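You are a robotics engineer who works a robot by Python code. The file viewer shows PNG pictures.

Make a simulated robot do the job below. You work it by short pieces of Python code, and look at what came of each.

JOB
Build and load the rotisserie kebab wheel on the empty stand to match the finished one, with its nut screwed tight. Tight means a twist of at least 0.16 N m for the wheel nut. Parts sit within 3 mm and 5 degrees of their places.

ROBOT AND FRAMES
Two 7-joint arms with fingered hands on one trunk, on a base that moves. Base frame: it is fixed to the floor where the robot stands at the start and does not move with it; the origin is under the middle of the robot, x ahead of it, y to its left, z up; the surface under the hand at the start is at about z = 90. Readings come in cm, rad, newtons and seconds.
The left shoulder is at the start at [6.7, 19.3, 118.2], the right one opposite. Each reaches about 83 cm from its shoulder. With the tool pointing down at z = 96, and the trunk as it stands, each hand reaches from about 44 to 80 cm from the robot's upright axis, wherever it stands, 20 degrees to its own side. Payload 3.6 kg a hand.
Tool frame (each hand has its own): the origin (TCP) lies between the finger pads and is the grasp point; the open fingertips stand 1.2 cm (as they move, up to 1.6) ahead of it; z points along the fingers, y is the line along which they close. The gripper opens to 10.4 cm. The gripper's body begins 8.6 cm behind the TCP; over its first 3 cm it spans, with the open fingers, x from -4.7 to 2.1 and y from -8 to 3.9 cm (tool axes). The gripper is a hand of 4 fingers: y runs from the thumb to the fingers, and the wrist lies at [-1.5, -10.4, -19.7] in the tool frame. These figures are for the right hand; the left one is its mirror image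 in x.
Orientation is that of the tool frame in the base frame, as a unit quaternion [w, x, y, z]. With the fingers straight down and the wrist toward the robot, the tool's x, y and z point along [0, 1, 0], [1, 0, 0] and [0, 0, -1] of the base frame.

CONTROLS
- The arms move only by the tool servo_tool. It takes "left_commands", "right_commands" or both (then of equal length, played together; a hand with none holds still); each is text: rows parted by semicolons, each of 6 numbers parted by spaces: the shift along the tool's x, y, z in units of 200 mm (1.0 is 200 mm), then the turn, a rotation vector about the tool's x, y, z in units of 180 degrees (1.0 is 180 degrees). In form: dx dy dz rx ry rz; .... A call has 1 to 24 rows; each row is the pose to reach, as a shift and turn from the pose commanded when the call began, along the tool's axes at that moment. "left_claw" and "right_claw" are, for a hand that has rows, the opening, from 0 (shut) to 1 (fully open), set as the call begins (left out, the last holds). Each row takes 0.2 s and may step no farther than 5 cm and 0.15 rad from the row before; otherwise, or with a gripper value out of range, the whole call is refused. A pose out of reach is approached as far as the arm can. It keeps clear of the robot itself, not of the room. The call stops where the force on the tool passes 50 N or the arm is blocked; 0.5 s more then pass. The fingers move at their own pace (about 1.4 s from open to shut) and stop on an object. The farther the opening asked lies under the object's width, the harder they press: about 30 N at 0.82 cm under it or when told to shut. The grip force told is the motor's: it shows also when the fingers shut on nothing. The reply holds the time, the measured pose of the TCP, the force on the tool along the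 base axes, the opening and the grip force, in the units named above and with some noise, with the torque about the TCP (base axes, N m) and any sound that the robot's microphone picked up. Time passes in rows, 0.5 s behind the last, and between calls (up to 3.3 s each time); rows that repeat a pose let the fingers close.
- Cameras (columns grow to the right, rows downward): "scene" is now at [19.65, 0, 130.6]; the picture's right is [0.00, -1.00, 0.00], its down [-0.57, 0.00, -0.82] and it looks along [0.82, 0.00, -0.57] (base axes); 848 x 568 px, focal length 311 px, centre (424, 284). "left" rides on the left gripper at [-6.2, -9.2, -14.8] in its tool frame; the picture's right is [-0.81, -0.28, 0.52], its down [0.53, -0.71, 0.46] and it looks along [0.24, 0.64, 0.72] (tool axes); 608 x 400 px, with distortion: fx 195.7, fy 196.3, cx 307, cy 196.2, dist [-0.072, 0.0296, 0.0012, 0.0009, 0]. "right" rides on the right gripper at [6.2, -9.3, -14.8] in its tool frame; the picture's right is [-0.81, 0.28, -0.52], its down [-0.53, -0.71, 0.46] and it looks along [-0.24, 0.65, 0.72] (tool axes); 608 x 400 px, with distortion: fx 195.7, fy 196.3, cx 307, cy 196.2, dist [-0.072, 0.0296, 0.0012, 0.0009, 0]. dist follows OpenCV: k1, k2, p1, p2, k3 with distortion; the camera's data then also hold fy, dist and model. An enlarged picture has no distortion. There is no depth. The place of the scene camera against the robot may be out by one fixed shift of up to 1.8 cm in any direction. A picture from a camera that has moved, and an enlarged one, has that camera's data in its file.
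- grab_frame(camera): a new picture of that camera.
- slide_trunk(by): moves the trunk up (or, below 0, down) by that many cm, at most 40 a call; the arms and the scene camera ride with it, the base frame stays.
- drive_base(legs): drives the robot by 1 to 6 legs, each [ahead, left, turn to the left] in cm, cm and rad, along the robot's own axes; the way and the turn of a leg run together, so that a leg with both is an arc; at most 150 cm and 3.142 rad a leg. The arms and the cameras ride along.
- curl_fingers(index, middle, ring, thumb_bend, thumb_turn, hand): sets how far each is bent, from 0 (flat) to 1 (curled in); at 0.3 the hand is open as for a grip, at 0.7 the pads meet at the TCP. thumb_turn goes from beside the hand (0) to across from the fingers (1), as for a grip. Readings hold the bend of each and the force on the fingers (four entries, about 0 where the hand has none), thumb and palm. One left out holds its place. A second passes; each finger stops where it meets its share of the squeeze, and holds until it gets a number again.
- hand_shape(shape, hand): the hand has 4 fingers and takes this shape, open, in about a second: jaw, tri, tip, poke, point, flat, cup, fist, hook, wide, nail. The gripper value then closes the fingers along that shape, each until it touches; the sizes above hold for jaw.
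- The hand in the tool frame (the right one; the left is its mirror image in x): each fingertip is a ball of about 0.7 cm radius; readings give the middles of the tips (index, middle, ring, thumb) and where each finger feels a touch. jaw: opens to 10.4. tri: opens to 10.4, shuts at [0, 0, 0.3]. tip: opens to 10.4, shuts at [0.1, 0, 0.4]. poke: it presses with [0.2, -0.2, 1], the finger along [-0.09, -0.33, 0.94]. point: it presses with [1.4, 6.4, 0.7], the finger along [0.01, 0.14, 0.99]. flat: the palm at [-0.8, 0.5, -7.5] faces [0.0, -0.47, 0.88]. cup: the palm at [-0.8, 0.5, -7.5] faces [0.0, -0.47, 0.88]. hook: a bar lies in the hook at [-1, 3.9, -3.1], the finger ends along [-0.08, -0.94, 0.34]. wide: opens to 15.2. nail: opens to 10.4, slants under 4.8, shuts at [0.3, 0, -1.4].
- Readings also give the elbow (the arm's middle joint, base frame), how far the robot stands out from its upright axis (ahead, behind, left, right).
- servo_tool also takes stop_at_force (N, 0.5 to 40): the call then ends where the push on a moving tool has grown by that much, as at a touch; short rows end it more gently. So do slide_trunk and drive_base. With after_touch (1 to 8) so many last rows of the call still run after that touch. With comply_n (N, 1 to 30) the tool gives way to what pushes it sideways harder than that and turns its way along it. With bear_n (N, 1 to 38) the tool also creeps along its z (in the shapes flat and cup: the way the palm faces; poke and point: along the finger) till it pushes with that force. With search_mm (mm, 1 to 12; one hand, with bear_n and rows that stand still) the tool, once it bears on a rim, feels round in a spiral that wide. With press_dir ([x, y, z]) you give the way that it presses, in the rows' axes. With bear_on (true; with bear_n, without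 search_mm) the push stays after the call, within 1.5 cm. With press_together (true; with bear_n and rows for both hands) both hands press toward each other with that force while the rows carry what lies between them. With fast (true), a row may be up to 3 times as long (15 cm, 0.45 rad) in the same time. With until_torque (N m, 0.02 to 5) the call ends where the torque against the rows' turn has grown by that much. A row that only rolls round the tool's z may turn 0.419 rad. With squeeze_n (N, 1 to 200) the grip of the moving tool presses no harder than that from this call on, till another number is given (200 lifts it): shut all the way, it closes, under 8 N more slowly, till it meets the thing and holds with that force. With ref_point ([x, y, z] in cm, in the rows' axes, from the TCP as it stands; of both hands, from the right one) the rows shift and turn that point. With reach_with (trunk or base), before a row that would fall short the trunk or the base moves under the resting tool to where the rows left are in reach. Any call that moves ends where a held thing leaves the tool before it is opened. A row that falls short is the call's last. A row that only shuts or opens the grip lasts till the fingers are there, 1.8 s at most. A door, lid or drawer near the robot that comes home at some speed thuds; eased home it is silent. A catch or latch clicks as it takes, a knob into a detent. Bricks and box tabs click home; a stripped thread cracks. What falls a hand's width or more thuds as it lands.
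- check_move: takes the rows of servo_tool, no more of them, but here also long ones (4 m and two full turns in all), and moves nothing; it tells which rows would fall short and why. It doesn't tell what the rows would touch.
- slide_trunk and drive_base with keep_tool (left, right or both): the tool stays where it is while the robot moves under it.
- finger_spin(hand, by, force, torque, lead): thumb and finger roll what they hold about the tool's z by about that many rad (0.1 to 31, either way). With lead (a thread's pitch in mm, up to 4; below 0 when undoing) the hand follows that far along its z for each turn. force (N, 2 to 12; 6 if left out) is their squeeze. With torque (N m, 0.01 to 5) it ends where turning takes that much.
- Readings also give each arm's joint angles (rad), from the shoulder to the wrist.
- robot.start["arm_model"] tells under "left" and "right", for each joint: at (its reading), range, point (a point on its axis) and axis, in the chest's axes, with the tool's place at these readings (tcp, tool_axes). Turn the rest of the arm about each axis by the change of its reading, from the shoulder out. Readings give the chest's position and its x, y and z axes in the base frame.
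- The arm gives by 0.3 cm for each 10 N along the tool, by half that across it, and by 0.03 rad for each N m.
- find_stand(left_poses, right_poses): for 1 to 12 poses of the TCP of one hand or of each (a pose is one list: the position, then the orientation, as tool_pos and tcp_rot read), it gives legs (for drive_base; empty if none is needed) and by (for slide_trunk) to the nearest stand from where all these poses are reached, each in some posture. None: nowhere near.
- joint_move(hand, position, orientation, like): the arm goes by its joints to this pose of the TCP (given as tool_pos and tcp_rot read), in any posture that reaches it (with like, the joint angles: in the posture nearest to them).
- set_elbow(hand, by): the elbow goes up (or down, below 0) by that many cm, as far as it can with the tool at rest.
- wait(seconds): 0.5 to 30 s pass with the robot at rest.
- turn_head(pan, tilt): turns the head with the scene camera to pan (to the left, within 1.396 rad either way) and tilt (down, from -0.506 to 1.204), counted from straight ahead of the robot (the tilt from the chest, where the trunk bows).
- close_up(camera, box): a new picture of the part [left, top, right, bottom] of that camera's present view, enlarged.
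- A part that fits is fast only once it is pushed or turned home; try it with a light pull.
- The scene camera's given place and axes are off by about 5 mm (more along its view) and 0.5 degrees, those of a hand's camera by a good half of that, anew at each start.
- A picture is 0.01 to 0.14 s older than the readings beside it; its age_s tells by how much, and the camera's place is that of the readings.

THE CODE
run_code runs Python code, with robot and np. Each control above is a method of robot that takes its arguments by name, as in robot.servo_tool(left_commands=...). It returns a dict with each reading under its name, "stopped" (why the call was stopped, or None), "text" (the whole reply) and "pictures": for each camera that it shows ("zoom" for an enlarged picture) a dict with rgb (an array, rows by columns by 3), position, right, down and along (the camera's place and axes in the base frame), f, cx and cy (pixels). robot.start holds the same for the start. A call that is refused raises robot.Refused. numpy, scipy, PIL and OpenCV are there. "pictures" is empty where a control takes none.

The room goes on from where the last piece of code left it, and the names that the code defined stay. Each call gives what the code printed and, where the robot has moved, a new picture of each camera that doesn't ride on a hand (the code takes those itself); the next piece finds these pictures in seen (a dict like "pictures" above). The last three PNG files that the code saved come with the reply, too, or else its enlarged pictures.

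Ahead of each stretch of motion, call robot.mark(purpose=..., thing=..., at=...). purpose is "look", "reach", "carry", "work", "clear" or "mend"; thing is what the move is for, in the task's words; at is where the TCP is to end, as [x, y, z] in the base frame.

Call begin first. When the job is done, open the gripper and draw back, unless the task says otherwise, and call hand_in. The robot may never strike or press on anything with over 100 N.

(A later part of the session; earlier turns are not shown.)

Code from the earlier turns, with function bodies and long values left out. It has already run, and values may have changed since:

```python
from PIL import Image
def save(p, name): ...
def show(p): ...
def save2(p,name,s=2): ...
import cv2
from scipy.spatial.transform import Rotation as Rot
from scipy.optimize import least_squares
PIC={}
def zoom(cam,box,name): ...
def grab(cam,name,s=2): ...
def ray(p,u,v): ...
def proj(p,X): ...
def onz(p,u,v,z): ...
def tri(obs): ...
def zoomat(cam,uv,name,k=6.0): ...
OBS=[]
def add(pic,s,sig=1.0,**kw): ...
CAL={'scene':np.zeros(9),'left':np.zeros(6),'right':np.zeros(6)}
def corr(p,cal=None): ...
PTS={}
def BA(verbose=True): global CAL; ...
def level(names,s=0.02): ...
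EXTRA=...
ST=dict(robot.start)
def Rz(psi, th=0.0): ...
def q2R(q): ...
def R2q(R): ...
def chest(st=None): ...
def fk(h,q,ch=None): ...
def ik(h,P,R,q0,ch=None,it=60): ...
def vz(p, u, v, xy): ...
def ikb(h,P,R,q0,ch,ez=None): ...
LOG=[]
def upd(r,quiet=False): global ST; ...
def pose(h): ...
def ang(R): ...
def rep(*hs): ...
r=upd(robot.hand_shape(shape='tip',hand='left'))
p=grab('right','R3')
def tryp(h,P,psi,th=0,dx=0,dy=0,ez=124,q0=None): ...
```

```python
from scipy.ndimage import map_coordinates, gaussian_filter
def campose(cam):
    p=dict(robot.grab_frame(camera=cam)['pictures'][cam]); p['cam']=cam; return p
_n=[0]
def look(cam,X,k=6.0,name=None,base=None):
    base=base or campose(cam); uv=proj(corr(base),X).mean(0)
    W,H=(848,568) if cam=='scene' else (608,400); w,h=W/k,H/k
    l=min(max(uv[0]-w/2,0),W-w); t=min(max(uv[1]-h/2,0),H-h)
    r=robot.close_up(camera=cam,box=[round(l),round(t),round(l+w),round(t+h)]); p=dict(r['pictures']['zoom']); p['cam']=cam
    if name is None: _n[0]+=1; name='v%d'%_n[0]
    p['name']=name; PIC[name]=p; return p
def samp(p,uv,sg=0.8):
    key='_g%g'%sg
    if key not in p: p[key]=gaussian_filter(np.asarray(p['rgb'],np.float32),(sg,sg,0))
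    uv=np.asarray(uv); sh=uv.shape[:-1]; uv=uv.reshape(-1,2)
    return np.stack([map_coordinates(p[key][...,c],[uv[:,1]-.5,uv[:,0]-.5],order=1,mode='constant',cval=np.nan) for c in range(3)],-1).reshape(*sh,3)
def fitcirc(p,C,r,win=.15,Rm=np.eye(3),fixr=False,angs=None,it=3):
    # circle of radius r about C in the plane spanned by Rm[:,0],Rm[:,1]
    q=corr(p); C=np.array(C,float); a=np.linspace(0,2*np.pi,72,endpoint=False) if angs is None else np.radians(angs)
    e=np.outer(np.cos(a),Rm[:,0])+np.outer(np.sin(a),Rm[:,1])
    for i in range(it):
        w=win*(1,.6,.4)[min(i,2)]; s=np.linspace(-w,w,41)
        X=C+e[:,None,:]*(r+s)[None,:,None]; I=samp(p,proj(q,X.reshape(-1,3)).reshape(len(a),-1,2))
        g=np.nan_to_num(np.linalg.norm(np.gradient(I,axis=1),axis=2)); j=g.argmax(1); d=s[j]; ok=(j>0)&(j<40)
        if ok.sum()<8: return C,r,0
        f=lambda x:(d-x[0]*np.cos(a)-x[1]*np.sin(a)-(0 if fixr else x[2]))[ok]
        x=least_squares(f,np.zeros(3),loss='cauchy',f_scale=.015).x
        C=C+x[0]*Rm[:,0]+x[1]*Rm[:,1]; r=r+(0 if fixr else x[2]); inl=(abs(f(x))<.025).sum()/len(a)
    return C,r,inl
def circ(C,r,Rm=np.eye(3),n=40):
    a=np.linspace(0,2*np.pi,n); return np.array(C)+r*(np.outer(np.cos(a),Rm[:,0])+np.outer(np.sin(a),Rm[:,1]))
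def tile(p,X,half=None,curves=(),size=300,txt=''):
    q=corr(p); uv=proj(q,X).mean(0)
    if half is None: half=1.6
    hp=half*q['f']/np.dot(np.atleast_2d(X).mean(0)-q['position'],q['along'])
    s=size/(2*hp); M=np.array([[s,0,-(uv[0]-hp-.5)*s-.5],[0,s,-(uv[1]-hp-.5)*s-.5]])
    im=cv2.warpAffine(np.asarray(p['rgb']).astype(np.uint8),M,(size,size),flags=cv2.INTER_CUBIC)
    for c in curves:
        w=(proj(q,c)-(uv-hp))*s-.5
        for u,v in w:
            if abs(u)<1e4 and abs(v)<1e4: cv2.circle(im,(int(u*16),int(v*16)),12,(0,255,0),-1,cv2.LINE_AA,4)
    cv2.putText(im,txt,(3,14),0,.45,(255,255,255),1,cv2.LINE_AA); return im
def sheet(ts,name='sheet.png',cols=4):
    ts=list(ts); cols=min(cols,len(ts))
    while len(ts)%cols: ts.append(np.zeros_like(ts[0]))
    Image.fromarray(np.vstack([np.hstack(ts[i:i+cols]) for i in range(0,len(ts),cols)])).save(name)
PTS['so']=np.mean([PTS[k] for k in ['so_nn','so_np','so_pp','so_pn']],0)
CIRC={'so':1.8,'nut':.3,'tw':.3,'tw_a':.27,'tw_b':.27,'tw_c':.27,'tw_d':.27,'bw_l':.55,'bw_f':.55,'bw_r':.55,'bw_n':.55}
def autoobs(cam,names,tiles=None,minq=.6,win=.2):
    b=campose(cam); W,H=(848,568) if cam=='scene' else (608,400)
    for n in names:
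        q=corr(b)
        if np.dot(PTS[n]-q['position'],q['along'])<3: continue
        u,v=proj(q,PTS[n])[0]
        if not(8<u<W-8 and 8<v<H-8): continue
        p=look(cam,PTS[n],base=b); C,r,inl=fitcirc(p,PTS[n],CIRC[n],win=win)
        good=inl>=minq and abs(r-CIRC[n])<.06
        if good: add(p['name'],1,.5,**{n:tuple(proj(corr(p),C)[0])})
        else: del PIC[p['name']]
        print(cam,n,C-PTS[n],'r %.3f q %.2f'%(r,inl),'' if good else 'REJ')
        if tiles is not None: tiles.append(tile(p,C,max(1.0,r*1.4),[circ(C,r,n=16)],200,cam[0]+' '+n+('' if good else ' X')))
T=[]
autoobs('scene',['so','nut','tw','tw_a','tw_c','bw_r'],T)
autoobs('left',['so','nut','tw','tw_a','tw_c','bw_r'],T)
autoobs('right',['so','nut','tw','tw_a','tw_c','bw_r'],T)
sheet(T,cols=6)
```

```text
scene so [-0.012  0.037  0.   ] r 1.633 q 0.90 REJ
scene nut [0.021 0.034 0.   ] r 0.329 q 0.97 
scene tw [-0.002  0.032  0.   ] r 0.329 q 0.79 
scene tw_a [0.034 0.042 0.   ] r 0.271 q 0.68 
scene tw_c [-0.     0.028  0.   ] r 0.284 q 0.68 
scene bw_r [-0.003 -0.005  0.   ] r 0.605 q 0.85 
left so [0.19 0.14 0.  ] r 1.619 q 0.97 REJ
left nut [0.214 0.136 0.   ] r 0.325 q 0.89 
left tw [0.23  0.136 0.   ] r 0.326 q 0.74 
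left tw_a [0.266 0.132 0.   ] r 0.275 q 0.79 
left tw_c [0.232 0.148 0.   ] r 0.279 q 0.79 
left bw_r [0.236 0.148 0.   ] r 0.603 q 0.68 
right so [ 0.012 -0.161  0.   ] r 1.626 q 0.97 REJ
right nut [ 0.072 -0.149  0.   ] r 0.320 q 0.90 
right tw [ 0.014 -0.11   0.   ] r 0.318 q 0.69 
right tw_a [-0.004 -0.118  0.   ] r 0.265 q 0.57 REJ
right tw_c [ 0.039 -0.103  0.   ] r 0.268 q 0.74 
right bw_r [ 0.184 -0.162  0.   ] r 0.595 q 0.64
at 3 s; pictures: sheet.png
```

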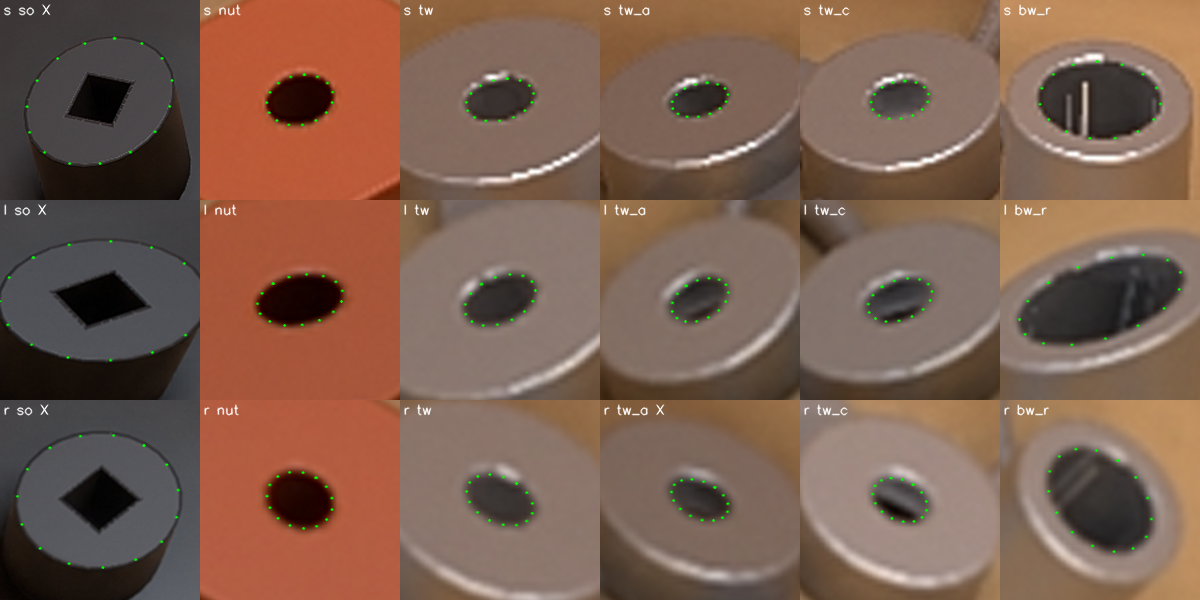

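```python
CIRC.update(so=1.625,nut=.325,tw=.325,bw_l=.6,bw_f=.6,bw_r=.6,bw_n=.6)
for i in range(3):
    p=look('left',PTS['nut']); print(p['position'],np.round(p['along'],4).tolist(),fitcirc(p,PTS['nut'],.325,.25)[0])
print(PIC['L0']['position'],PIC['L_sock']['position'],PIC['L2']['position'],robot.grab_frame(camera='left').keys())
for c in ['scene','left','right']: autoobs(c,['so','bw_l','bw_f','bw_n','tw_b','tw_d'],win=.25)
for pn in ['S_sock','R_sock','L_sock']:
    C,r,q=fitcirc(PIC[pn],PTS['so'],1.625); print(pn,C-PTS['so'],r,q); add(pn,1,.5,so=tuple(proj(corr(pn),C)[0]))
BA(['so','nut','tw','bw','sp_'])
```

```text
[ 26.76  39.46 138.24] [0.6457, 0.2438, -0.7237] [55.915 11.048 92.241]
[ 26.76  39.46 138.24] [0.6457, 0.2438, -0.7237] [55.916 11.049 92.241]
[ 26.76  39.46 138.24] [0.6457, 0.2438, -0.7237] [55.914 11.048 92.241]
[ 26.65  39.36 128.32] [ 26.65  39.36 128.32] [ 26.76  39.46 138.24] dict_keys(['stopped', 'text', 'taken', 'pictures'])
scene so [-0.011  0.038  0.   ] r 1.632 q 0.96 
scene bw_l [ 0.02  -0.054  0.   ] r 0.522 q 0.36 REJ
scene bw_f [0.032 0.003 0.   ] r 0.604 q 0.78 
scene bw_n [0.009 0.011 0.   ] r 0.611 q 0.85 
scene tw_b [-0.018  0.032  0.   ] r 0.269 q 0.81 
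scene tw_d [0.004 0.043 0.   ] r 0.278 q 0.85 
left so [0.188 0.14  0.   ] r 1.620 q 0.99 
left bw_l [0.28  0.122 0.   ] r 0.609 q 0.75 
left bw_f [0.062 0.204 0.   ] r 0.764 q 0.39 REJ
left bw_n [0.215 0.145 0.   ] r 0.610 q 0.82 
left tw_b [0.23  0.152 0.   ] r 0.270 q 0.74 
left tw_d [0.228 0.153 0.   ] r 0.280 q 0.78 
right so [ 0.011 -0.16   0.   ] r 1.625 q 0.99 
right bw_l [ 0.14  -0.131  0.   ] r 0.596 q 0.85 
right bw_f [ 0.172 -0.134  0.   ] r 0.585 q 0.68 
right bw_n [ 0.115 -0.161  0.   ] r 0.606 q 0.76 
right tw_b [ 0.01  -0.115  0.   ] r 0.262 q 0.74 
right tw_d [ 0.011 -0.12   0.   ] r 0.270 q 0.74 
S_sock [-0.033  0.004  0.   ] 1.6350672235346353 0.8888888888888888
R_sock [-0.021  0.004  0.   ] 1.6236130306797996 1.0
L_sock [-0.017  0.022  0.   ] 1.6198472171262672 0.9722222222222222
  big v34 so [-2.03  -1.849]
cost 50.24917201132931 n 245
scene [-0.044  0.156 -0.192] [-0.733  0.326  0.036] [-1.121  0.276 -0.502]
left [-0.557 -0.041  0.12 ] [-0.38   1.203  0.127] []
right [0.134 0.321 0.147] [-0.185 -0.319 -0.113] []
so_nn [42.472 13.227 95.081] [0.224 0.211 0.228]
so_np [42.737 14.356 95.076] [0.223 0.211 0.228]
so_pp [43.865 14.086 95.076] [0.225 0.211 0.228]
so_pn [43.605 12.958 95.083] [0.226 0.212 0.228]
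nut [55.181 10.716 92.191] [0.245 0.222 0.229]
tw [70.087 21.017 92.   ] [0.264 0.238 0.234]
tw_a [72.704 26.097 91.299] [0.266 0.243 0.23 ]
tw_b [75.136 18.355 91.299] [0.275 0.245 0.23 ]
tw_c [67.448 15.91  91.304] [0.26  0.234 0.23 ]
tw_d [65.043 23.671 91.297] [0.25  0.232 0.23 ]
bw [68.845  1.987 92.785] [0.302 0.256 0.253]
bw_l [68.27   7.595 93.022] [0.267 0.237 0.23 ]
bw_f [74.621  2.712 93.025] [0.289 0.248 0.23 ]
bw_r [69.798 -3.777 93.035] [0.285 0.244 0.23 ]
bw_n [63.389  1.101 93.03 ] [0.264 0.233 0.23 ]
sp_tip [ 59.043  32.778 112.122] [0.268 0.243 0.227]
sp_sh [ 58.981  32.736 109.667] [0.27  0.245 0.23 ]
so [43.169 13.662 95.03 ] [0.225 0.211 0.229]
at 3 s; pictures: 075_zoom.png, 076_zoom.png, 077_zoom.png
```

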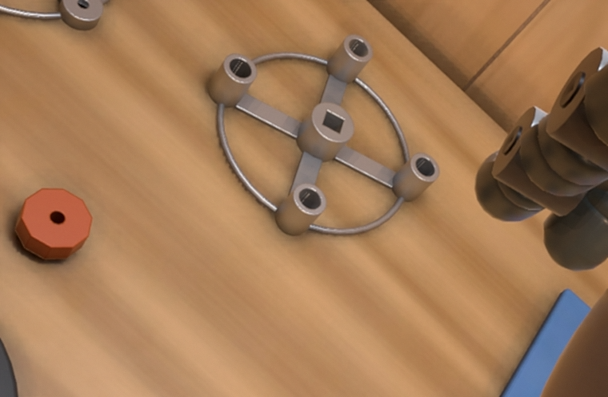

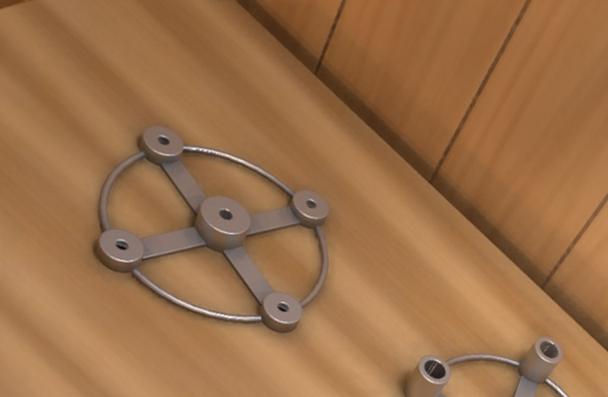

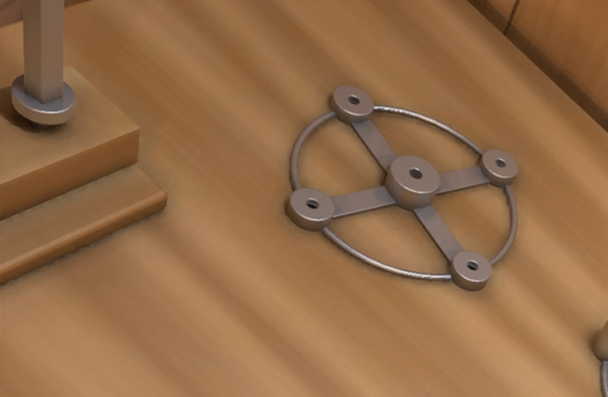

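```python
def nopic(): Image.new('RGB',(8,8)).save('none.png')
for L in LOG: print(L['t'],L['left_tool_pos'],L['left_tcp_rot'],L['right_tool_pos'],L['right_tcp_rot'],L['left_joint angles'],L['chest position'])
for h in ['left','right']:
    for L in [robot.start]+LOG:
        p,R,_,_=fk(h,L[h+'_joint angles'],chest(L)); print(h,p-np.array(L[h+'_tool_pos']),Rot.from_matrix(R@q2R(L[h+'_tcp_rot']).T).as_rotvec())
MOUNT={}
for h,n in [('left','L0'),('left','L2'),('right','R0'),('right','R3')]:
    L=robot.start if n[1]=='0' else LOG[-1]; p=PIC[n]; R=q2R(L[h+'_tcp_rot'])
    print(n,R.T@(p['position']-np.array(L[h+'_tool_pos'])),R.T@p['along'],R.T@p['right'])
nopic()
```

```text
1.8 [36.16, 45.77, 123.22] [-0.001, 0.707, 0.707, -0.001] [35.74, 1.65, 124.3] [0.0, 0.707, 0.707, -0.001] [0.367, 1.272, 0.616, 1.932, 1.358, -1.758, 0.183] [0.29, 0.05, 129.61]
2.7 [36.16, 45.73, 123.34] [0.0, 0.707, 0.707, 0.0] [35.49, 1.66, 124.31] [0.001, 0.707, 0.707, -0.001] [0.367, 1.271, 0.618, 1.934, 1.358, -1.758, 0.183] [0.26, 0.01, 129.64]
left [-0.026 -0.01   0.051] [ 0.001 -0.001 -0.001]
left [-0.109 -0.001 -0.048] [ 0. -0.  0.]
left [-0.142 -0.033 -0.066] [ 0.001 -0.001 -0.001]
right [0.105 0.064 0.009] [-0.001 -0.001  0.002]
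right [-0.215  0.118 -0.119] [ 0.     0.002 -0.001]
right [-0.028  0.069 -0.03 ] [0.001 0.    0.   ]
L0 [ -6.38  -9.43 -15.05] [0.243 0.645 0.725] [-0.811 -0.276  0.517]
L2 [ -6.27  -9.4  -14.9 ] [0.244 0.646 0.724] [-0.811 -0.274  0.517]
R0 [  6.274  -9.158 -14.88 ] [-0.243  0.644  0.725] [-0.811  0.276 -0.516]
R3 [  6.258  -9.2   -14.908] [-0.243  0.645  0.725] [-0.81   0.276 -0.517]
at 3 s; pictures: none.png
```

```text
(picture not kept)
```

```python
EP={}
def ekey(p): return (p['cam'],)+tuple(np.round(p['position'],2))+tuple(np.round(p['along'],4))
def nomR(p):
    R=np.stack([p['right'],p['down'],p['along']],1); U,_,Vt=np.linalg.svd(R); return U@Vt
def corr(p,cal=None):
    if isinstance(p,str): p=PIC[p]
    c=(cal or CAL)[p['cam']]; e=EP.get(ekey(p),np.zeros(6)); R=nomR(p)
    R2=R@Rot.from_rotvec(c[3:6]+e[3:]).as_matrix(); pos=np.array(p['position'])+R@c[:3]+e[:3]
    if p['cam']=='scene': pos=pos+c[6:9]
    q=dict(p); q.update(position=pos,right=R2[:,0],down=R2[:,1],along=R2[:,2]); return q
def BA(verbose=True,sp=.07,sr=.001):
    global CAL
    from collections import Counter
    cnt=Counter(o[1] for o in OBS); names=[n for n in cnt if cnt[n]>=2]
    for n in names:
        if n not in PTS: PTS[n]=tri([(corr(o[0]),o[2],o[3]) for o in OBS if o[1]==n])[0]
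    obs=[o for o in OBS if o[1] in names]; eks=list(dict.fromkeys(ekey(PIC[o[0]]) for o in obs)); cams=['scene','left','right']
    ei=np.array([eks.index(ekey(PIC[o[0]])) for o in obs]); pi=np.array([names.index(o[1]) for o in obs])
    e0={ekey(PIC[o[0]]):PIC[o[0]] for o in obs}; R0=np.array([nomR(e0[k]) for k in eks]); P0=np.array([e0[k]['position'] for k in eks]); ci=np.array([cams.index(k[0]) for k in eks])
    xy=[];sg=[]
    for o in obs:
        p=PIC[o[0]]; d=np.linalg.solve(np.stack([p['right'],p['down'],p['along']],1),ray(p,o[2],o[3])[1]); xy.append(d[:2]/d[2]); sg.append(np.hypot(o[4]/p['f'],.0003))
    xy=np.array(xy); sg=np.array(sg); ne=len(eks); o1=21+6*ne
    sig=np.array([.4,.4,.6]+[.008]*3+[1.]*3+([.2,.2,.3]+[.005]*3)*2)
    se=np.concatenate([([.03]*3+[.0003]*3 if c==0 else [sp]*3+[sr]*3) for c in ci])
    def f(x):
        c6=np.array([x[:6],x[9:15],x[15:21]])[ci]; e=x[21:o1].reshape(-1,6); X=x[o1:].reshape(-1,3)
        R=R0@Rot.from_rotvec(c6[:,3:]+e[:,3:]).as_matrix(); pos=P0+np.einsum('nij,nj->ni',R0,c6[:,:3])+e[:,:3]+(ci==0)[:,None]*x[6:9]
        c=np.einsum('nji,nj->ni',R[ei],X[pi]-pos[ei]); r=[((c[:,:2]/c[:,2:]-xy)/sg[:,None]).ravel(),x[:21]/sig,x[21:o1]/se]
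        P=dict(zip(names,X))
        for fn in EXTRA: r.append(np.ravel(fn(P,None)))
        return np.concatenate(r)
    x0=np.concatenate([CAL[c] for c in cams]+[EP.get(k,np.zeros(6)) for k in eks]+[PTS[n] for n in names])
    s=least_squares(f,x0,loss='soft_l1',f_scale=2.5,x_scale='jac',max_nfev=30); x=s.x
    CAL={'scene':x[:9].copy(),'left':x[9:15].copy(),'right':x[15:21].copy()}
    EP.update({k:x[21+6*i:27+6*i].copy() for i,k in enumerate(eks)}); PTS.update({n:x[o1+3*i:o1+3*i+3].copy() for i,n in enumerate(names)})
    sd=np.sqrt(np.diag(np.linalg.inv(s.jac.T@s.jac))); rr=np.linalg.norm(s.fun[:2*len(obs)].reshape(-1,2),axis=1)
    print('cost %.1f n %d'%(s.cost,len(s.fun)),'big:',[(o[0],o[1],round(v,1)) for o,v in zip(obs,rr) if v>3.5])
    for k in CAL: print(k,CAL[k][:3],CAL[k][3:6]*57.3,CAL[k][6:])
    for c in range(3): print(cams[c],'epoch rms',np.sqrt((x[21:o1].reshape(-1,6)[ci==c]**2).mean(0))*[1,1,1,57.3,57.3,57.3])
    for i,n in enumerate(names):
        if verbose is True or (verbose and n in verbose): print(n,PTS[n],sd[o1+3*i:o1+3*i+3])
BA(['so','nut','tw','bw','sp_tip','sp_sh','sk1','m_nut'])
# ---- motion helpers
from scipy.interpolate import PchipInterpolator
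CMD={h:None for h in ['left','right']}
def dense(p0,R0,wps,blend=3.0):
    # polyline through the waypoints with rounded corners -> dense samples
    P=[np.array(p0,float)]+[np.array(w[0],float) for w in wps]; Rs=[R0]+[w[1] for w in wps]
    rv=[Rot.from_matrix(R@R0.T).as_rotvec() for R in Rs]; V=np.c_[np.array(P),np.array(rv)*25]
    out=[V[0]]
    for i in range(1,len(V)):
        if i<len(V)-1:
            a=V[i-1]-V[i]; b=V[i+1]-V[i]; bl=wps[i-1][2] if len(wps[i-1])>2 else blend
            A=V[i]+a*min(.5,bl/max(1e-6,np.linalg.norm(a[:3]))); B=V[i]+b*min(.5,bl/max(1e-6,np.linalg.norm(b[:3])))
            for t in np.linspace(0,1,12): out.append((1-t)**2*A+2*t*(1-t)*V[i]+t*t*B)
        else: out.append(V[i])
    out=np.array(out); d=np.diff(out,axis=0); ds=np.maximum(np.linalg.norm(d[:,:3],axis=1),np.linalg.norm(d[:,3:],axis=1)/25*(4.0/.135))
    return out,np.r_[0,np.cumsum(ds+1e-9)]
def prof(n):
    k=min(3,max(1,n//3)); v=np.array([min(1,(i+1)/(k+1),(n-i)/(k+1.5)) for i in range(n)]); return np.cumsum(v)/v.sum(), v.max()/v.sum()
def nrows(L,v):
    n=1
    while prof(n)[1]*L>v: n+=1
    return n
def plan(h,wps,v=4.0,n=None,start=None):
    p0,R0=start or cmd(h); V,s=dense(p0,R0,wps); n=n or nrows(s[-1],v)
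    X=np.array([np.interp(prof(n)[0]*s[-1],s,V[:,i]) for i in range(6)]).T
    return [(x[:3],Rot.from_rotvec(x[3:]/25).as_matrix()@R0) for x in X]
def cmd(h): return CMD[h] if CMD[h] is not None else pose(h)
def rows(h,poses,start=None):
    p0,R0=start or cmd(h)
    return '; '.join(' '.join('%.5f'%v for v in np.r_[R0.T@(p-p0)/20,Rot.from_matrix(R0.T@R).as_rotvec()/np.pi]) for p,R in poses)
def play(ps,claw={},**kw):
    n=max(len(v) for v in ps.values()); ps={h:v+[v[-1]]*(n-len(v)) for h,v in ps.items()}
    for i in range(0,n,24):
        a={h+'_commands':rows(h,v[i:i+24]) for h,v in ps.items()}
        if i==0: a.update({h+'_claw':float(c) for h,c in claw.items()})
        r=upd(robot.servo_tool(**a,**kw))
        for h,v in ps.items():
            CMD[h]=v[min(i+23,n-1)]
            if r.get('stopped') or kw.get('bear_n') or kw.get('comply_n'): CMD[h]=None
        if r.get('stopped'): break
    for h in ps:
        p,R=pose(h); print(h[0],'at',p,'err',p-ps[h][-1][0],'rot err',Rot.from_matrix(R@ps[h][-1][1].T).as_rotvec(degrees=True).round(1),'F',ST[h+'_ft_force'],'w',ST[h+'_width'],'g',ST[h+'_grip_force'],'el',np.round(ST[h+'_elbow']),'q',np.round(ST[h+'_joint angles'],2))
    extra=[l for l in r['text'].split('\n') if not l.startswith(('left_','right_','t:','trunk travel','robot x','stands out','chest','head pan'))]
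    if extra: print(extra)
    return r
def check(h,wps):
    r=robot.check_move(**{h+'_commands':rows(h,[w[:2] for w in wps])}); print(r['text'])
robot.mark(purpose='reach',thing='spindle and bottom wheel',at=[41.2,45.7,123.3])
r=upd(robot.drive_base(legs=[[5,0,0]])); print(r['text']); nopic()
```

```text
cost 12.8 n 281 big: []
scene [-0.04   0.143 -0.182] [-0.457  0.244 -0.002] [-0.987  0.249 -0.449]
left [-0.075 -0.069 -0.066] [-0.126  0.192 -0.036] []
right [-0.019  0.055  0.111] [ 0.054  0.056 -0.137] []
scene epoch rms [0.001 0.004 0.    0.002 0.    0.003]
left epoch rms [0.059 0.036 0.007 0.005 0.041 0.011]
right epoch rms [0.003 0.051 0.012 0.015 0.027 0.062]
nut [55.791 10.836 92.151] [0.264 0.195 0.289]
tw [70.738 21.2   92.096] [0.32  0.21  0.297]
bw [69.872  1.954 92.611] [0.36  0.246 0.32 ]
sp_tip [ 59.19   32.788 112.401] [0.281 0.208 0.233]
sp_sh [ 59.146  32.771 109.932] [0.283 0.21  0.241]
sk1 [ 37.818  37.471 107.395] [0.205 0.189 0.239]
m_nut [ 34.383 -12.371 113.68 ] [0.235 0.262 0.253]
so [43.633 13.773 95.003] [0.223 0.179 0.275]
t: 4.2
left_tool_pos: [40.93, 45.67, 123.41]
left_tcp_rot: [0.0, 0.707, 0.707, 0.001]
left_ft_force: [-0.1, 0.2, -0.4]
left_moment: [-0.03, -0.01, 0.01]
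left_width: 10.4
left_grip_force: 0.1
left_shape: tip
left_bend: [0.3, 0.93, 0.95, 0.3, 0.97]
left_finger forces: [0.0, 0.1, 0.1, 0.0, 0.0, 0.0]
left_fingertips: [[-0.06, 5.76, 0.2], [0.84, -0.43, -4.7], [2.49, -0.73, -5.45], [0.04, -5.98, 0.16]]
left_joint angles: [0.367, 1.269, 0.621, 1.936, 1.358, -1.761, 0.183]
left_elbow: [10.79, 49.52, 122.06]
right_tool_pos: [40.29, 1.72, 124.43]
right_tcp_rot: [0.002, 0.707, 0.707, 0.0]
right_ft_force: [-1.1, 0.4, 0.4]
right_moment: [0.01, 0.0, 0.03]
right_width: 10.36
right_grip_force: 0.0
right_shape: jaw
right_bend: [0.3, 0.3, 0.3, 0.3, 0.97]
right_finger forces: [0.0, 0.0, 0.0, 0.0, 0.0, 0.0]
right_fingertips: [[0.67, 5.84, 0.32], [-1.13, 5.89, 0.33], [-2.83, 5.9, -0.05], [0.01, -5.85, 0.18]]
right_joint angles: [2.084, 0.36, -1.304, 2.161, -1.773, 1.862, -1.415]
right_elbow: [35.87, -27.69, 138.8]
trunk travel left (down, up): [-51.4, 2.2]
robot x, y, heading: [5.09, -0.0, -0.002]
stands out: [43.0, 26.0, 56.5, 34.1]
chest position: [5.24, -0.08, 129.58]
chest axes: [[0.9772, 0.0001, -0.2125], [-0.0001, 1.0, 0.0], [0.2125, 0.0, 0.9772]]
head pan, tilt: [0.0, 0.606]
at 4 s; pictures: scene, none.png
```

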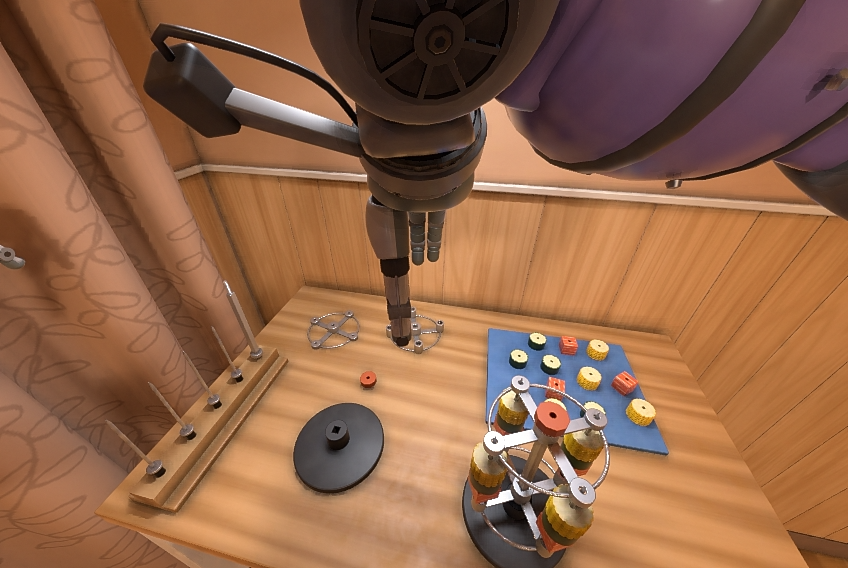

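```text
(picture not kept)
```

```python
import io,contextlib
def quiet(f,*a,**k):
    with contextlib.redirect_stdout(io.StringIO()): return f(*a,**k)
for c in ['scene','left','right']: quiet(autoobs,c,list(CIRC),win=.3)
BA(['so','nut','tw','bw','sp_tip','sp_sh'])
p=zoom('scene',[485,320,675,455],'S_food'); print(p['position'])
p=zoom('scene',[440,370,640,568],'S_mod2')
p=look('right',[35,-12,104],3.2,'R_mod'); save2(p,'R_mod.png')
```

```text
cost 17.7 n 349 big: []
scene [-0.029  0.14  -0.184] [-0.464  0.219 -0.042] [-0.978  0.181 -0.439]
left [-0.129 -0.031 -0.041] [-0.137  0.197 -0.051] []
right [0.03  0.085 0.148] [ 0.025  0.04  -0.192] []
scene epoch rms [0.006 0.002 0.005 0.004 0.001 0.002]
left epoch rms [0.055 0.033 0.014 0.02  0.034 0.025]
right epoch rms [0.046 0.054 0.034 0.05  0.02  0.055]
nut [55.923 10.813 92.012] [0.241 0.19  0.264]
tw [70.935 21.222 91.933] [0.282 0.207 0.27 ]
bw [70.065  1.906 92.468] [0.326 0.238 0.296]
sp_tip [ 59.323  32.849 112.328] [0.26  0.204 0.224]
sp_sh [ 59.279  32.83  109.85 ] [0.263 0.206 0.232]
so [43.728 13.75  94.874] [0.212 0.175 0.254]
[ 18.25   0.   142.04]
at 4 s; pictures: S_food.png, S_mod2.png, R_mod.png
```

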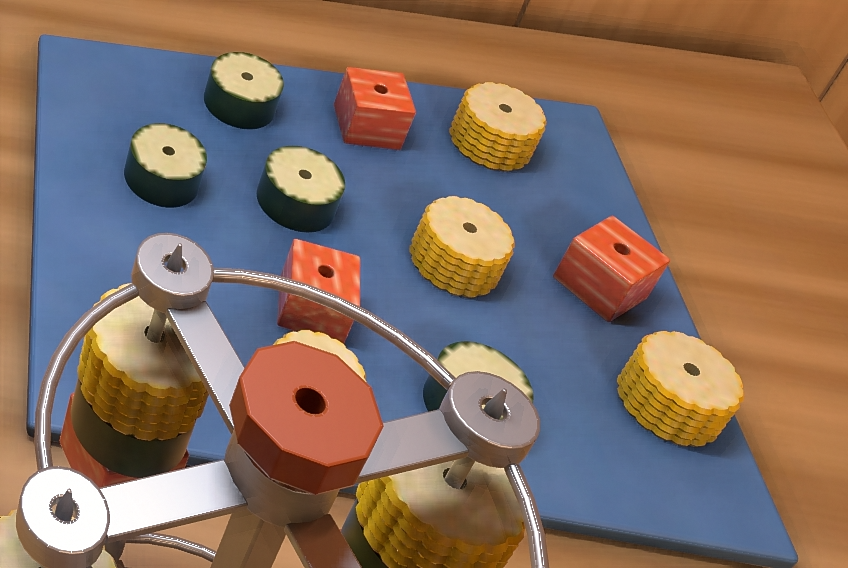

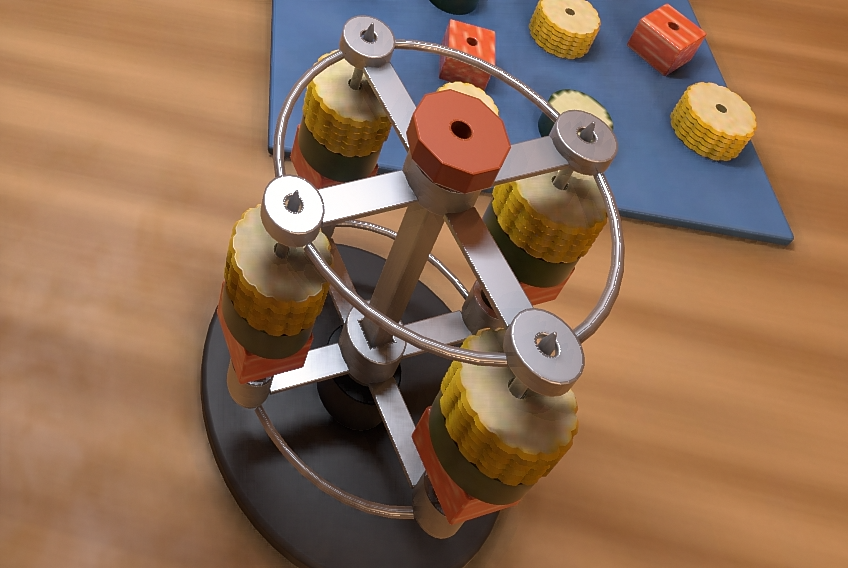

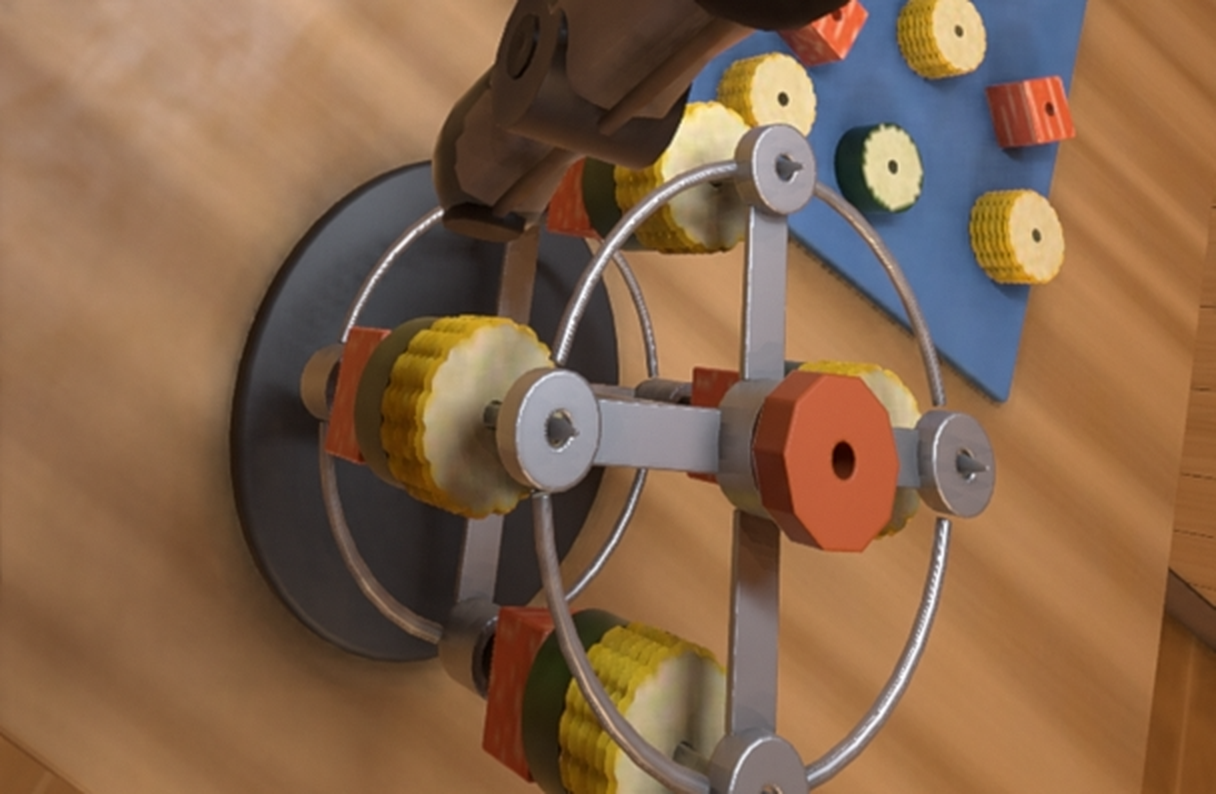

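```python
add('S_food',1,.8,z1=(247,76),z2=(168,151),z3=(305,174),m1=(380.5,89),m2=(326,271.5),m3=(621.5,249),c1=(505,108),c2=(469.5,228),c3=(692,370),m_nut=(310.5,400),m_d=(179,244),m_c=(502.5,391),m_a=(69,490))
add('R_mod',2,.8,c2=(959,31.5),m3=(1050,109.5),c3=(1036.5,236),z4=(892.5,166),c4=(783,99),m_nut=(843.5,459.5),m_d=(802,166),m_c=(989,467),m_a=(578,432))
add('S_mod2',1,.8,m_nut=(461.5,129.5),m_b=(554,333),m_a=(296,190),m_c=(592,123),m_d=(372,25),c3=(721.5,108),m3=(673,26),c2=(569.5,12),m2=(472,41.5))
print(proj(corr('S_food'),PTS['so']))
BA(['so','nut','tw','bw','sp_tip','sp_sh','c2','c3','m3','m2','m_nut','m_a','m_b','m_c','m_d'])
print('model corn top',vz('S_mod2',357,86,PTS['m_d'][:2]),vz('S_mod2',517,390,PTS['m_b'][:2]),vz('R_mod',492/2,415/2,PTS['m_a'][:2]))
print('model boss top',vz('S_mod2',293.5,203,PTS['m_a'][:2]),vz('S_mod2',546,346,PTS['m_b'][:2]))
print('model meat bottom corner',tri([(corr('S_mod2'),455,524),(corr('R_mod'),483/2,747/2)]), tri([(corr('S_mod2'),245,382),(corr('R_mod'),325/2,453/2)]))
print('model hub top',vz('S_mod2',374,333,PTS['m_nut'][:2]))
print('sp collar',tri([(corr('S_spin'),501.5,470),(corr('R_rack'),762/2,588/2)]))
print('table corner',tri([(corr('S_spin'),771,206),(corr('R_rack'),1158/2,456/2),(corr('L_rack'),402/2,194/2)]))
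check('left',[([55,34,118],Rz(-10,-15)),([59.2,32.8,116],Rz(-10,-15)),([59.2,32.8,107],Rz(-10,-15)),([59.2,32.8,113],Rz(-10,-15)),([43.7,13.8,112],Rz(-13,-15)),([43.7,13.8,107],Rz(-13,-15))])
check('right',[([56,2,116],Rz(-20,12)),([70,2,103],Rz(-37,22)),([70,2,91.8],Rz(-37,22)),([66,3,112],Rz(-25,22)),([43.7,13.8,116],Rz(32,22)),([43.7,13.8,97],Rz(32,22))])
nopic()
```

```text
[[-601.583  462.432]]
code18:38: RuntimeWarning: invalid value encountered in sqrt
  sd=np.sqrt(np.diag(np.linalg.inv(s.jac.T@s.jac))); rr=np.linalg.norm(s.fun[:2*len(obs)].reshape(-1,2),axis=1)
cost 26.6 n 397 big: []
scene [-0.029  0.14  -0.184] [-0.471  0.216 -0.052] [-0.978  0.181 -0.439]
left [-0.132 -0.033 -0.037] [-0.149  0.202 -0.052] []
right [0.062 0.091 0.166] [ 0.025 -0.004 -0.182] []
scene epoch rms [0.007 0.003 0.004 0.004 0.001 0.001]
left epoch rms [0.054 0.033 0.014 0.02  0.034 0.025]
right epoch rms [0.047 0.057 0.031 0.053 0.019 0.06 ]
nut [55.925 10.813 92.   ] [0.151 0.136 0.156]
tw [70.937 21.226 91.919] [0.205 0.172 0.174]
bw [70.051  1.921 92.465] [0.245 0.191 0.205]
sp_tip [ 59.324  32.854 112.318] [0.198 0.178 0.131]
sp_sh [ 59.281  32.833 109.839] [0.202 0.18  0.14 ]
m_nut [ 34.538 -12.576 113.561] [0.081 0.086 0.095]
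m_a [ 33.274  -6.899 111.997] [0.073 0.074 0.093]
m_b [ 28.877 -13.809 111.988] [0.072 0.085 0.094]
m_c [ 35.777 -18.163 111.986] [0.092 0.102 0.095]
m_d [ 40.151 -11.263 111.999] [0.097 0.094 0.095]
so [43.729 13.748 94.862] [0.117 0.113 0.14 ]
m2 [ 17.033   0.208 141.591] [0.001 0.001 0.05 ]
m3 [ 53.958 -37.691  94.083] [0.249 0.274 0.29 ]
c2 [ 55.249 -31.608  93.886] [0.252 0.246 0.293]
c3 [ 48.215 -37.58   93.82 ] [0.213 0.256 0.273]
model corn top [ 40.1   -11.366 107.913] [ 28.851 -13.831 107.869] [ 33.248  -6.902 107.772]
model boss top [ 33.268  -6.912 111.186] [ 28.866 -13.818 111.13 ]
model meat bottom corner (array([ 27.3  , -13.042, 100.26 ]), array([0.069, 0.069])) (array([ 31.63 ,  -6.003, 100.597]), array([0.101, 0.101]))
model hub top [ 34.573 -12.526  97.791]
sp collar (array([58.998, 32.631, 95.82 ]), array([0.026, 0.026]))
table corner (array([89.194, 34.125, 90.194]), array([0.088, 0.092, 0.018]))
every row is in reach
left fingertips at the last pose, as now bent (base frame): [[49.4, 12.5, 106.8], [43.9, 15.9, 111.2], [44.0, 17.7, 111.6], [37.9, 15.1, 106.8]]
every row is in reach
right fingertips at the last pose, as now bent (base frame): [[48.5, 17.5, 96.9], [49.4, 16.2, 96.1], [50.3, 14.8, 95.9], [38.8, 10.8, 96.8]]
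at 4 s; pictures: scene, none.png
```

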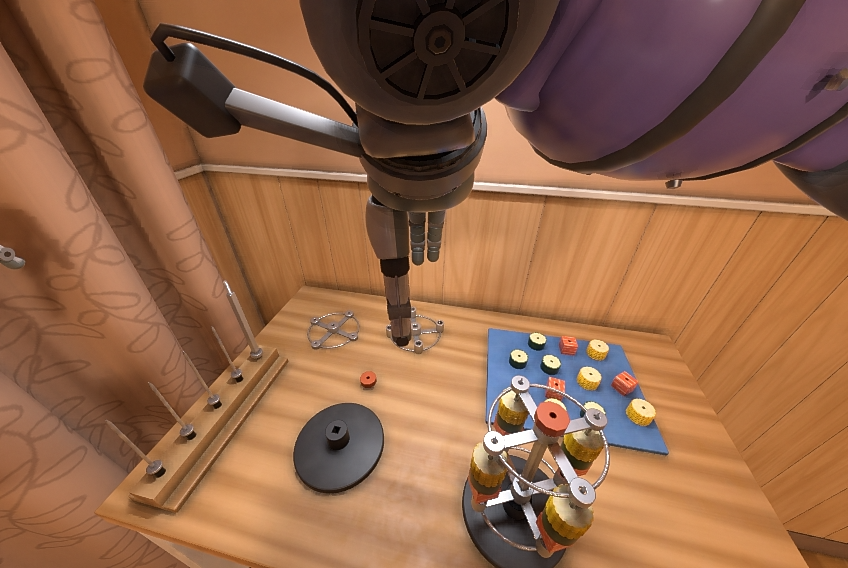

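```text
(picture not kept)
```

```python
OBS[:]=[o for o in OBS if not(o[0]=='S_mod2' and o[1]=='m2')]; del PTS['m2']
robot.mark(purpose='reach',thing='spindle and bottom wheel',at=[59.3,32.8,115.5])
upd(robot.hand_shape(shape='tip',hand='right'))
wl=[([54,35.5,121],Rz(-7,-10),6),([59.3,32.8,115.5],Rz(-10,-15))]
wr=[([62,2,117],Rz(-25,15),8),([70,1.9,100],Rz(-37,22))]
pr=plan('right',wr); pl=plan('left',wl,n=len(pr)); print(len(pr))
play({'left':pl,'right':pr},claw={'left':.33,'right':.5})
print(ST['left_fingertips'],ST['right_fingertips'],ST['chest position'])
grab('left','L3'); grab('right','R4')
```

```text
14
l at [ 59.49  32.88 115.45] err [ 0.19  0.08 -0.05] rot err [ 0.   0.1 -0.2] F [0.7, -0.1, -0.5] w 3.44 g 0.0 el [ 22.  45. 140.] q [-0.62  2.13  0.63  1.46  2.26 -0.69 -0.02]
r at [ 69.82   1.87 100.09] err [-0.18 -0.03  0.09] rot err [-0.   0.1 -0.1] F [-0.2, -0.4, 0.6] w 5.2 g 0.1 el [ 38. -21. 124.] q [ 1.63  0.13 -1.71  1.1  -2.38  1.14 -1.14]
["left joints allow a turn about the tool's z of: [1.047, -1.92]", "right joints allow a turn about the tool's z of: [0.698, -1.92]"]
[[-0.01, 2.39, 0.38], [0.84, -0.43, -4.7], [2.49, -0.73, -5.45], [-0.02, -2.44, 0.35]] [[-0.08, 3.16, 0.46], [-0.88, -0.36, -4.67], [-2.51, -0.83, -5.53], [-0.01, -3.45, 0.34]] [5.37, 0.02, 129.69]
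at 8 s; pictures: scene, L3.png, R4.png
```

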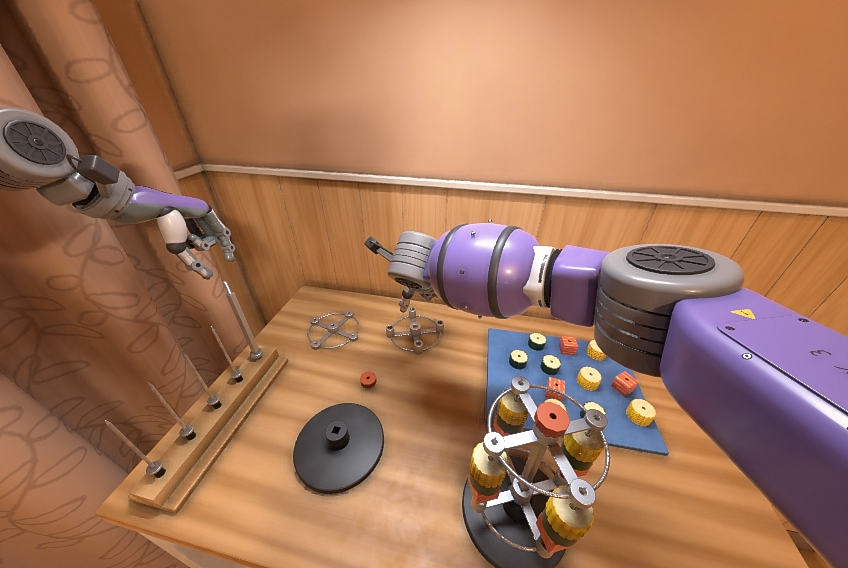

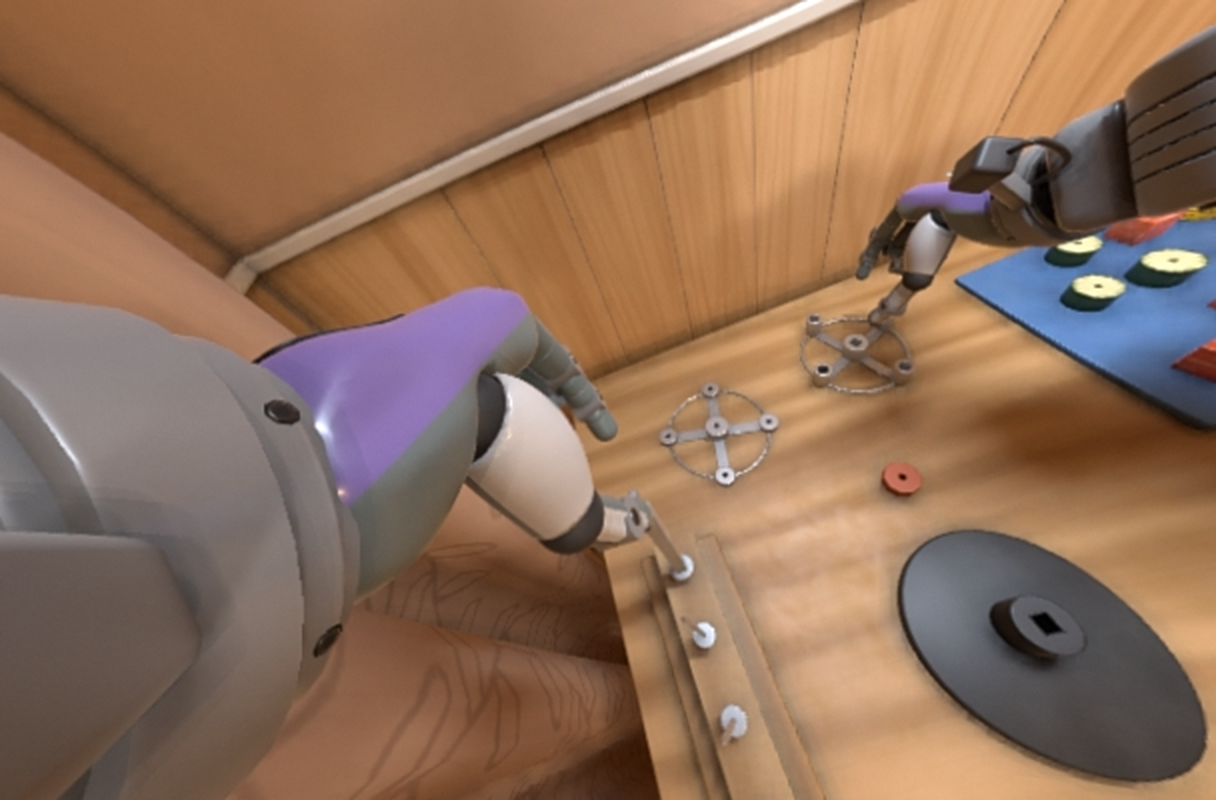

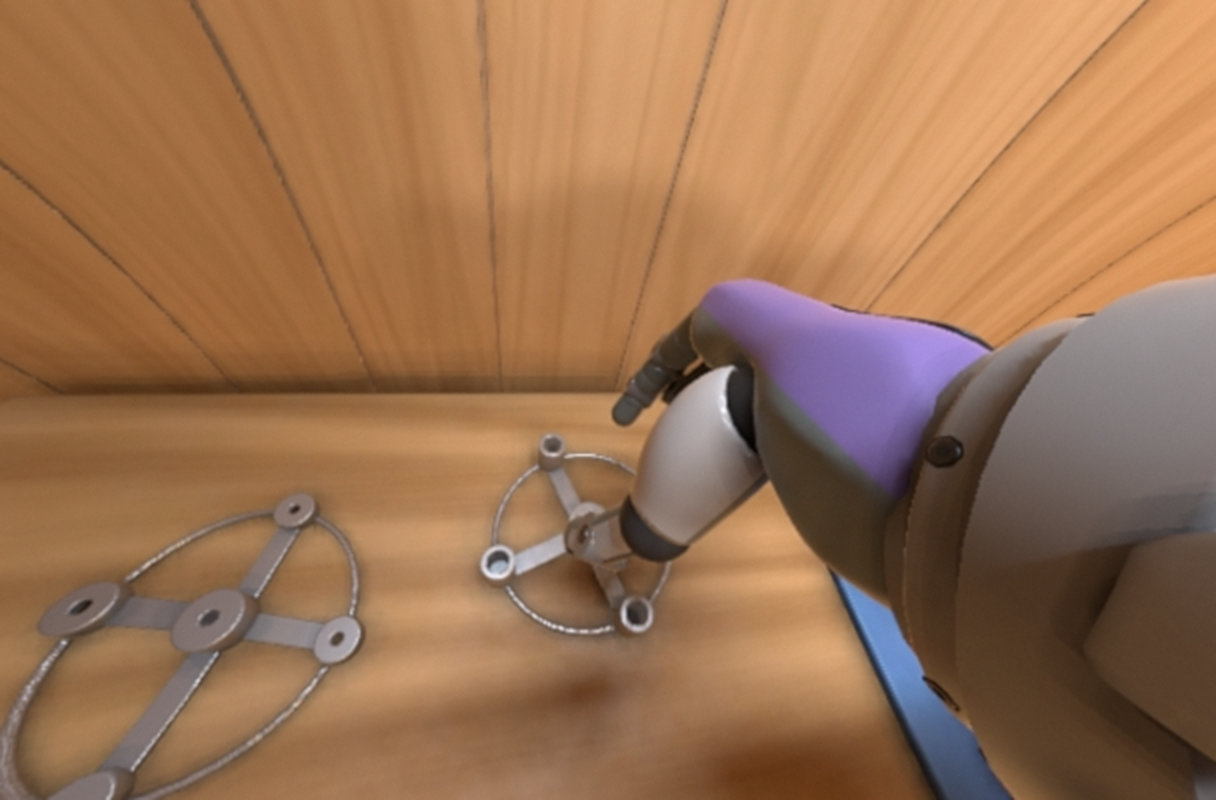

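```python
T=[]
quiet(autoobs,'scene',list(CIRC),win=.2)
autoobs('left',list(CIRC),T,win=.35); autoobs('right',[k for k in CIRC if k!='bw_r'],T,win=.35)
BA(['so','nut','tw','bw','sp_tip','sp_sh','bw_l','bw_f','bw_r','bw_n'])
sheet(T,cols=7)
p=look('scene',[59.3,32.8,113],6,'S_sp2'); save(p,'a.png')
p=look('left',[59.2,32.8,103],6,'L_sp2'); save2(p,'b.png')
```

```text
left so [-0.     0.113  0.   ] r 1.627 q 0.97 
left nut [-0.052  0.112  0.   ] r 0.333 q 1.00 
left tw [-0.075  0.073  0.   ] r 0.344 q 0.97 
left tw_a [-0.083  0.068  0.   ] r 0.288 q 0.97 
left tw_b [-0.113  0.082  0.   ] r 0.285 q 0.92 
left tw_c [-0.071  0.081  0.   ] r 0.296 q 1.00 
left tw_d [-0.066  0.058  0.   ] r 0.310 q 0.96 
left bw_l [-0.102  0.126  0.   ] r 0.614 q 0.97 
left bw_f [-0.144  0.119  0.   ] r 0.610 q 0.88 
left bw_r [-0.147  0.012  0.   ] r 0.711 q 0.28 REJ
left bw_n [-0.089  0.152  0.   ] r 0.616 q 0.94 
right tw [-0.016 -0.088  0.   ] r 0.350 q 0.68 
right tw_a [ 0.002 -0.056  0.   ] r 0.295 q 0.78 
right tw_b [-0.089 -0.168  0.   ] r 0.207 q 0.74 REJ
right tw_c [-0.062 -0.088  0.   ] r 0.329 q 0.49 REJ
right bw_l [-0.09  -0.126  0.   ] r 0.660 q 0.68 REJ
right bw_f [-0.03  -0.149  0.   ] r 0.628 q 0.96 
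right bw_n [-0.072  0.007  0.   ] r 0.776 q 0.50 REJ
cost 29.2 n 459 big: []
scene [-0.022  0.154 -0.178] [-0.464  0.245 -0.025] [-1.012  0.136 -0.53 ]
left [-0.025 -0.058 -0.036] [-0.141  0.243 -0.021] []
right [0.037 0.206 0.229] [ 0.011  0.02  -0.157] []
scene epoch rms [0.007 0.002 0.003 0.003 0.002 0.001]
left epoch rms [0.045 0.033 0.032 0.016 0.029 0.035]
right epoch rms [0.043 0.052 0.031 0.047 0.017 0.053]
nut [55.835 10.725 91.973] [0.149 0.112 0.188]
tw [70.849 21.111 91.878] [0.17  0.125 0.187]
bw [69.932  1.837 92.44 ] [0.206 0.147 0.221]
bw_l [69.138  7.573 92.764] [0.157 0.115 0.19 ]
bw_f [75.651  2.659 92.766] [0.161 0.118 0.191]
bw_r [70.742 -3.875 92.76 ] [0.152 0.116 0.191]
bw_n [64.207  1.045 92.763] [0.147 0.112 0.19 ]
sp_tip [ 59.263  32.738 112.25 ] [0.207 0.151 0.18 ]
sp_sh [ 59.217  32.716 109.774] [0.209 0.153 0.185]
so [43.663 13.663 94.827] [0.146 0.11  0.185]
at 8 s; pictures: sheet.png, a.png, b.png
```

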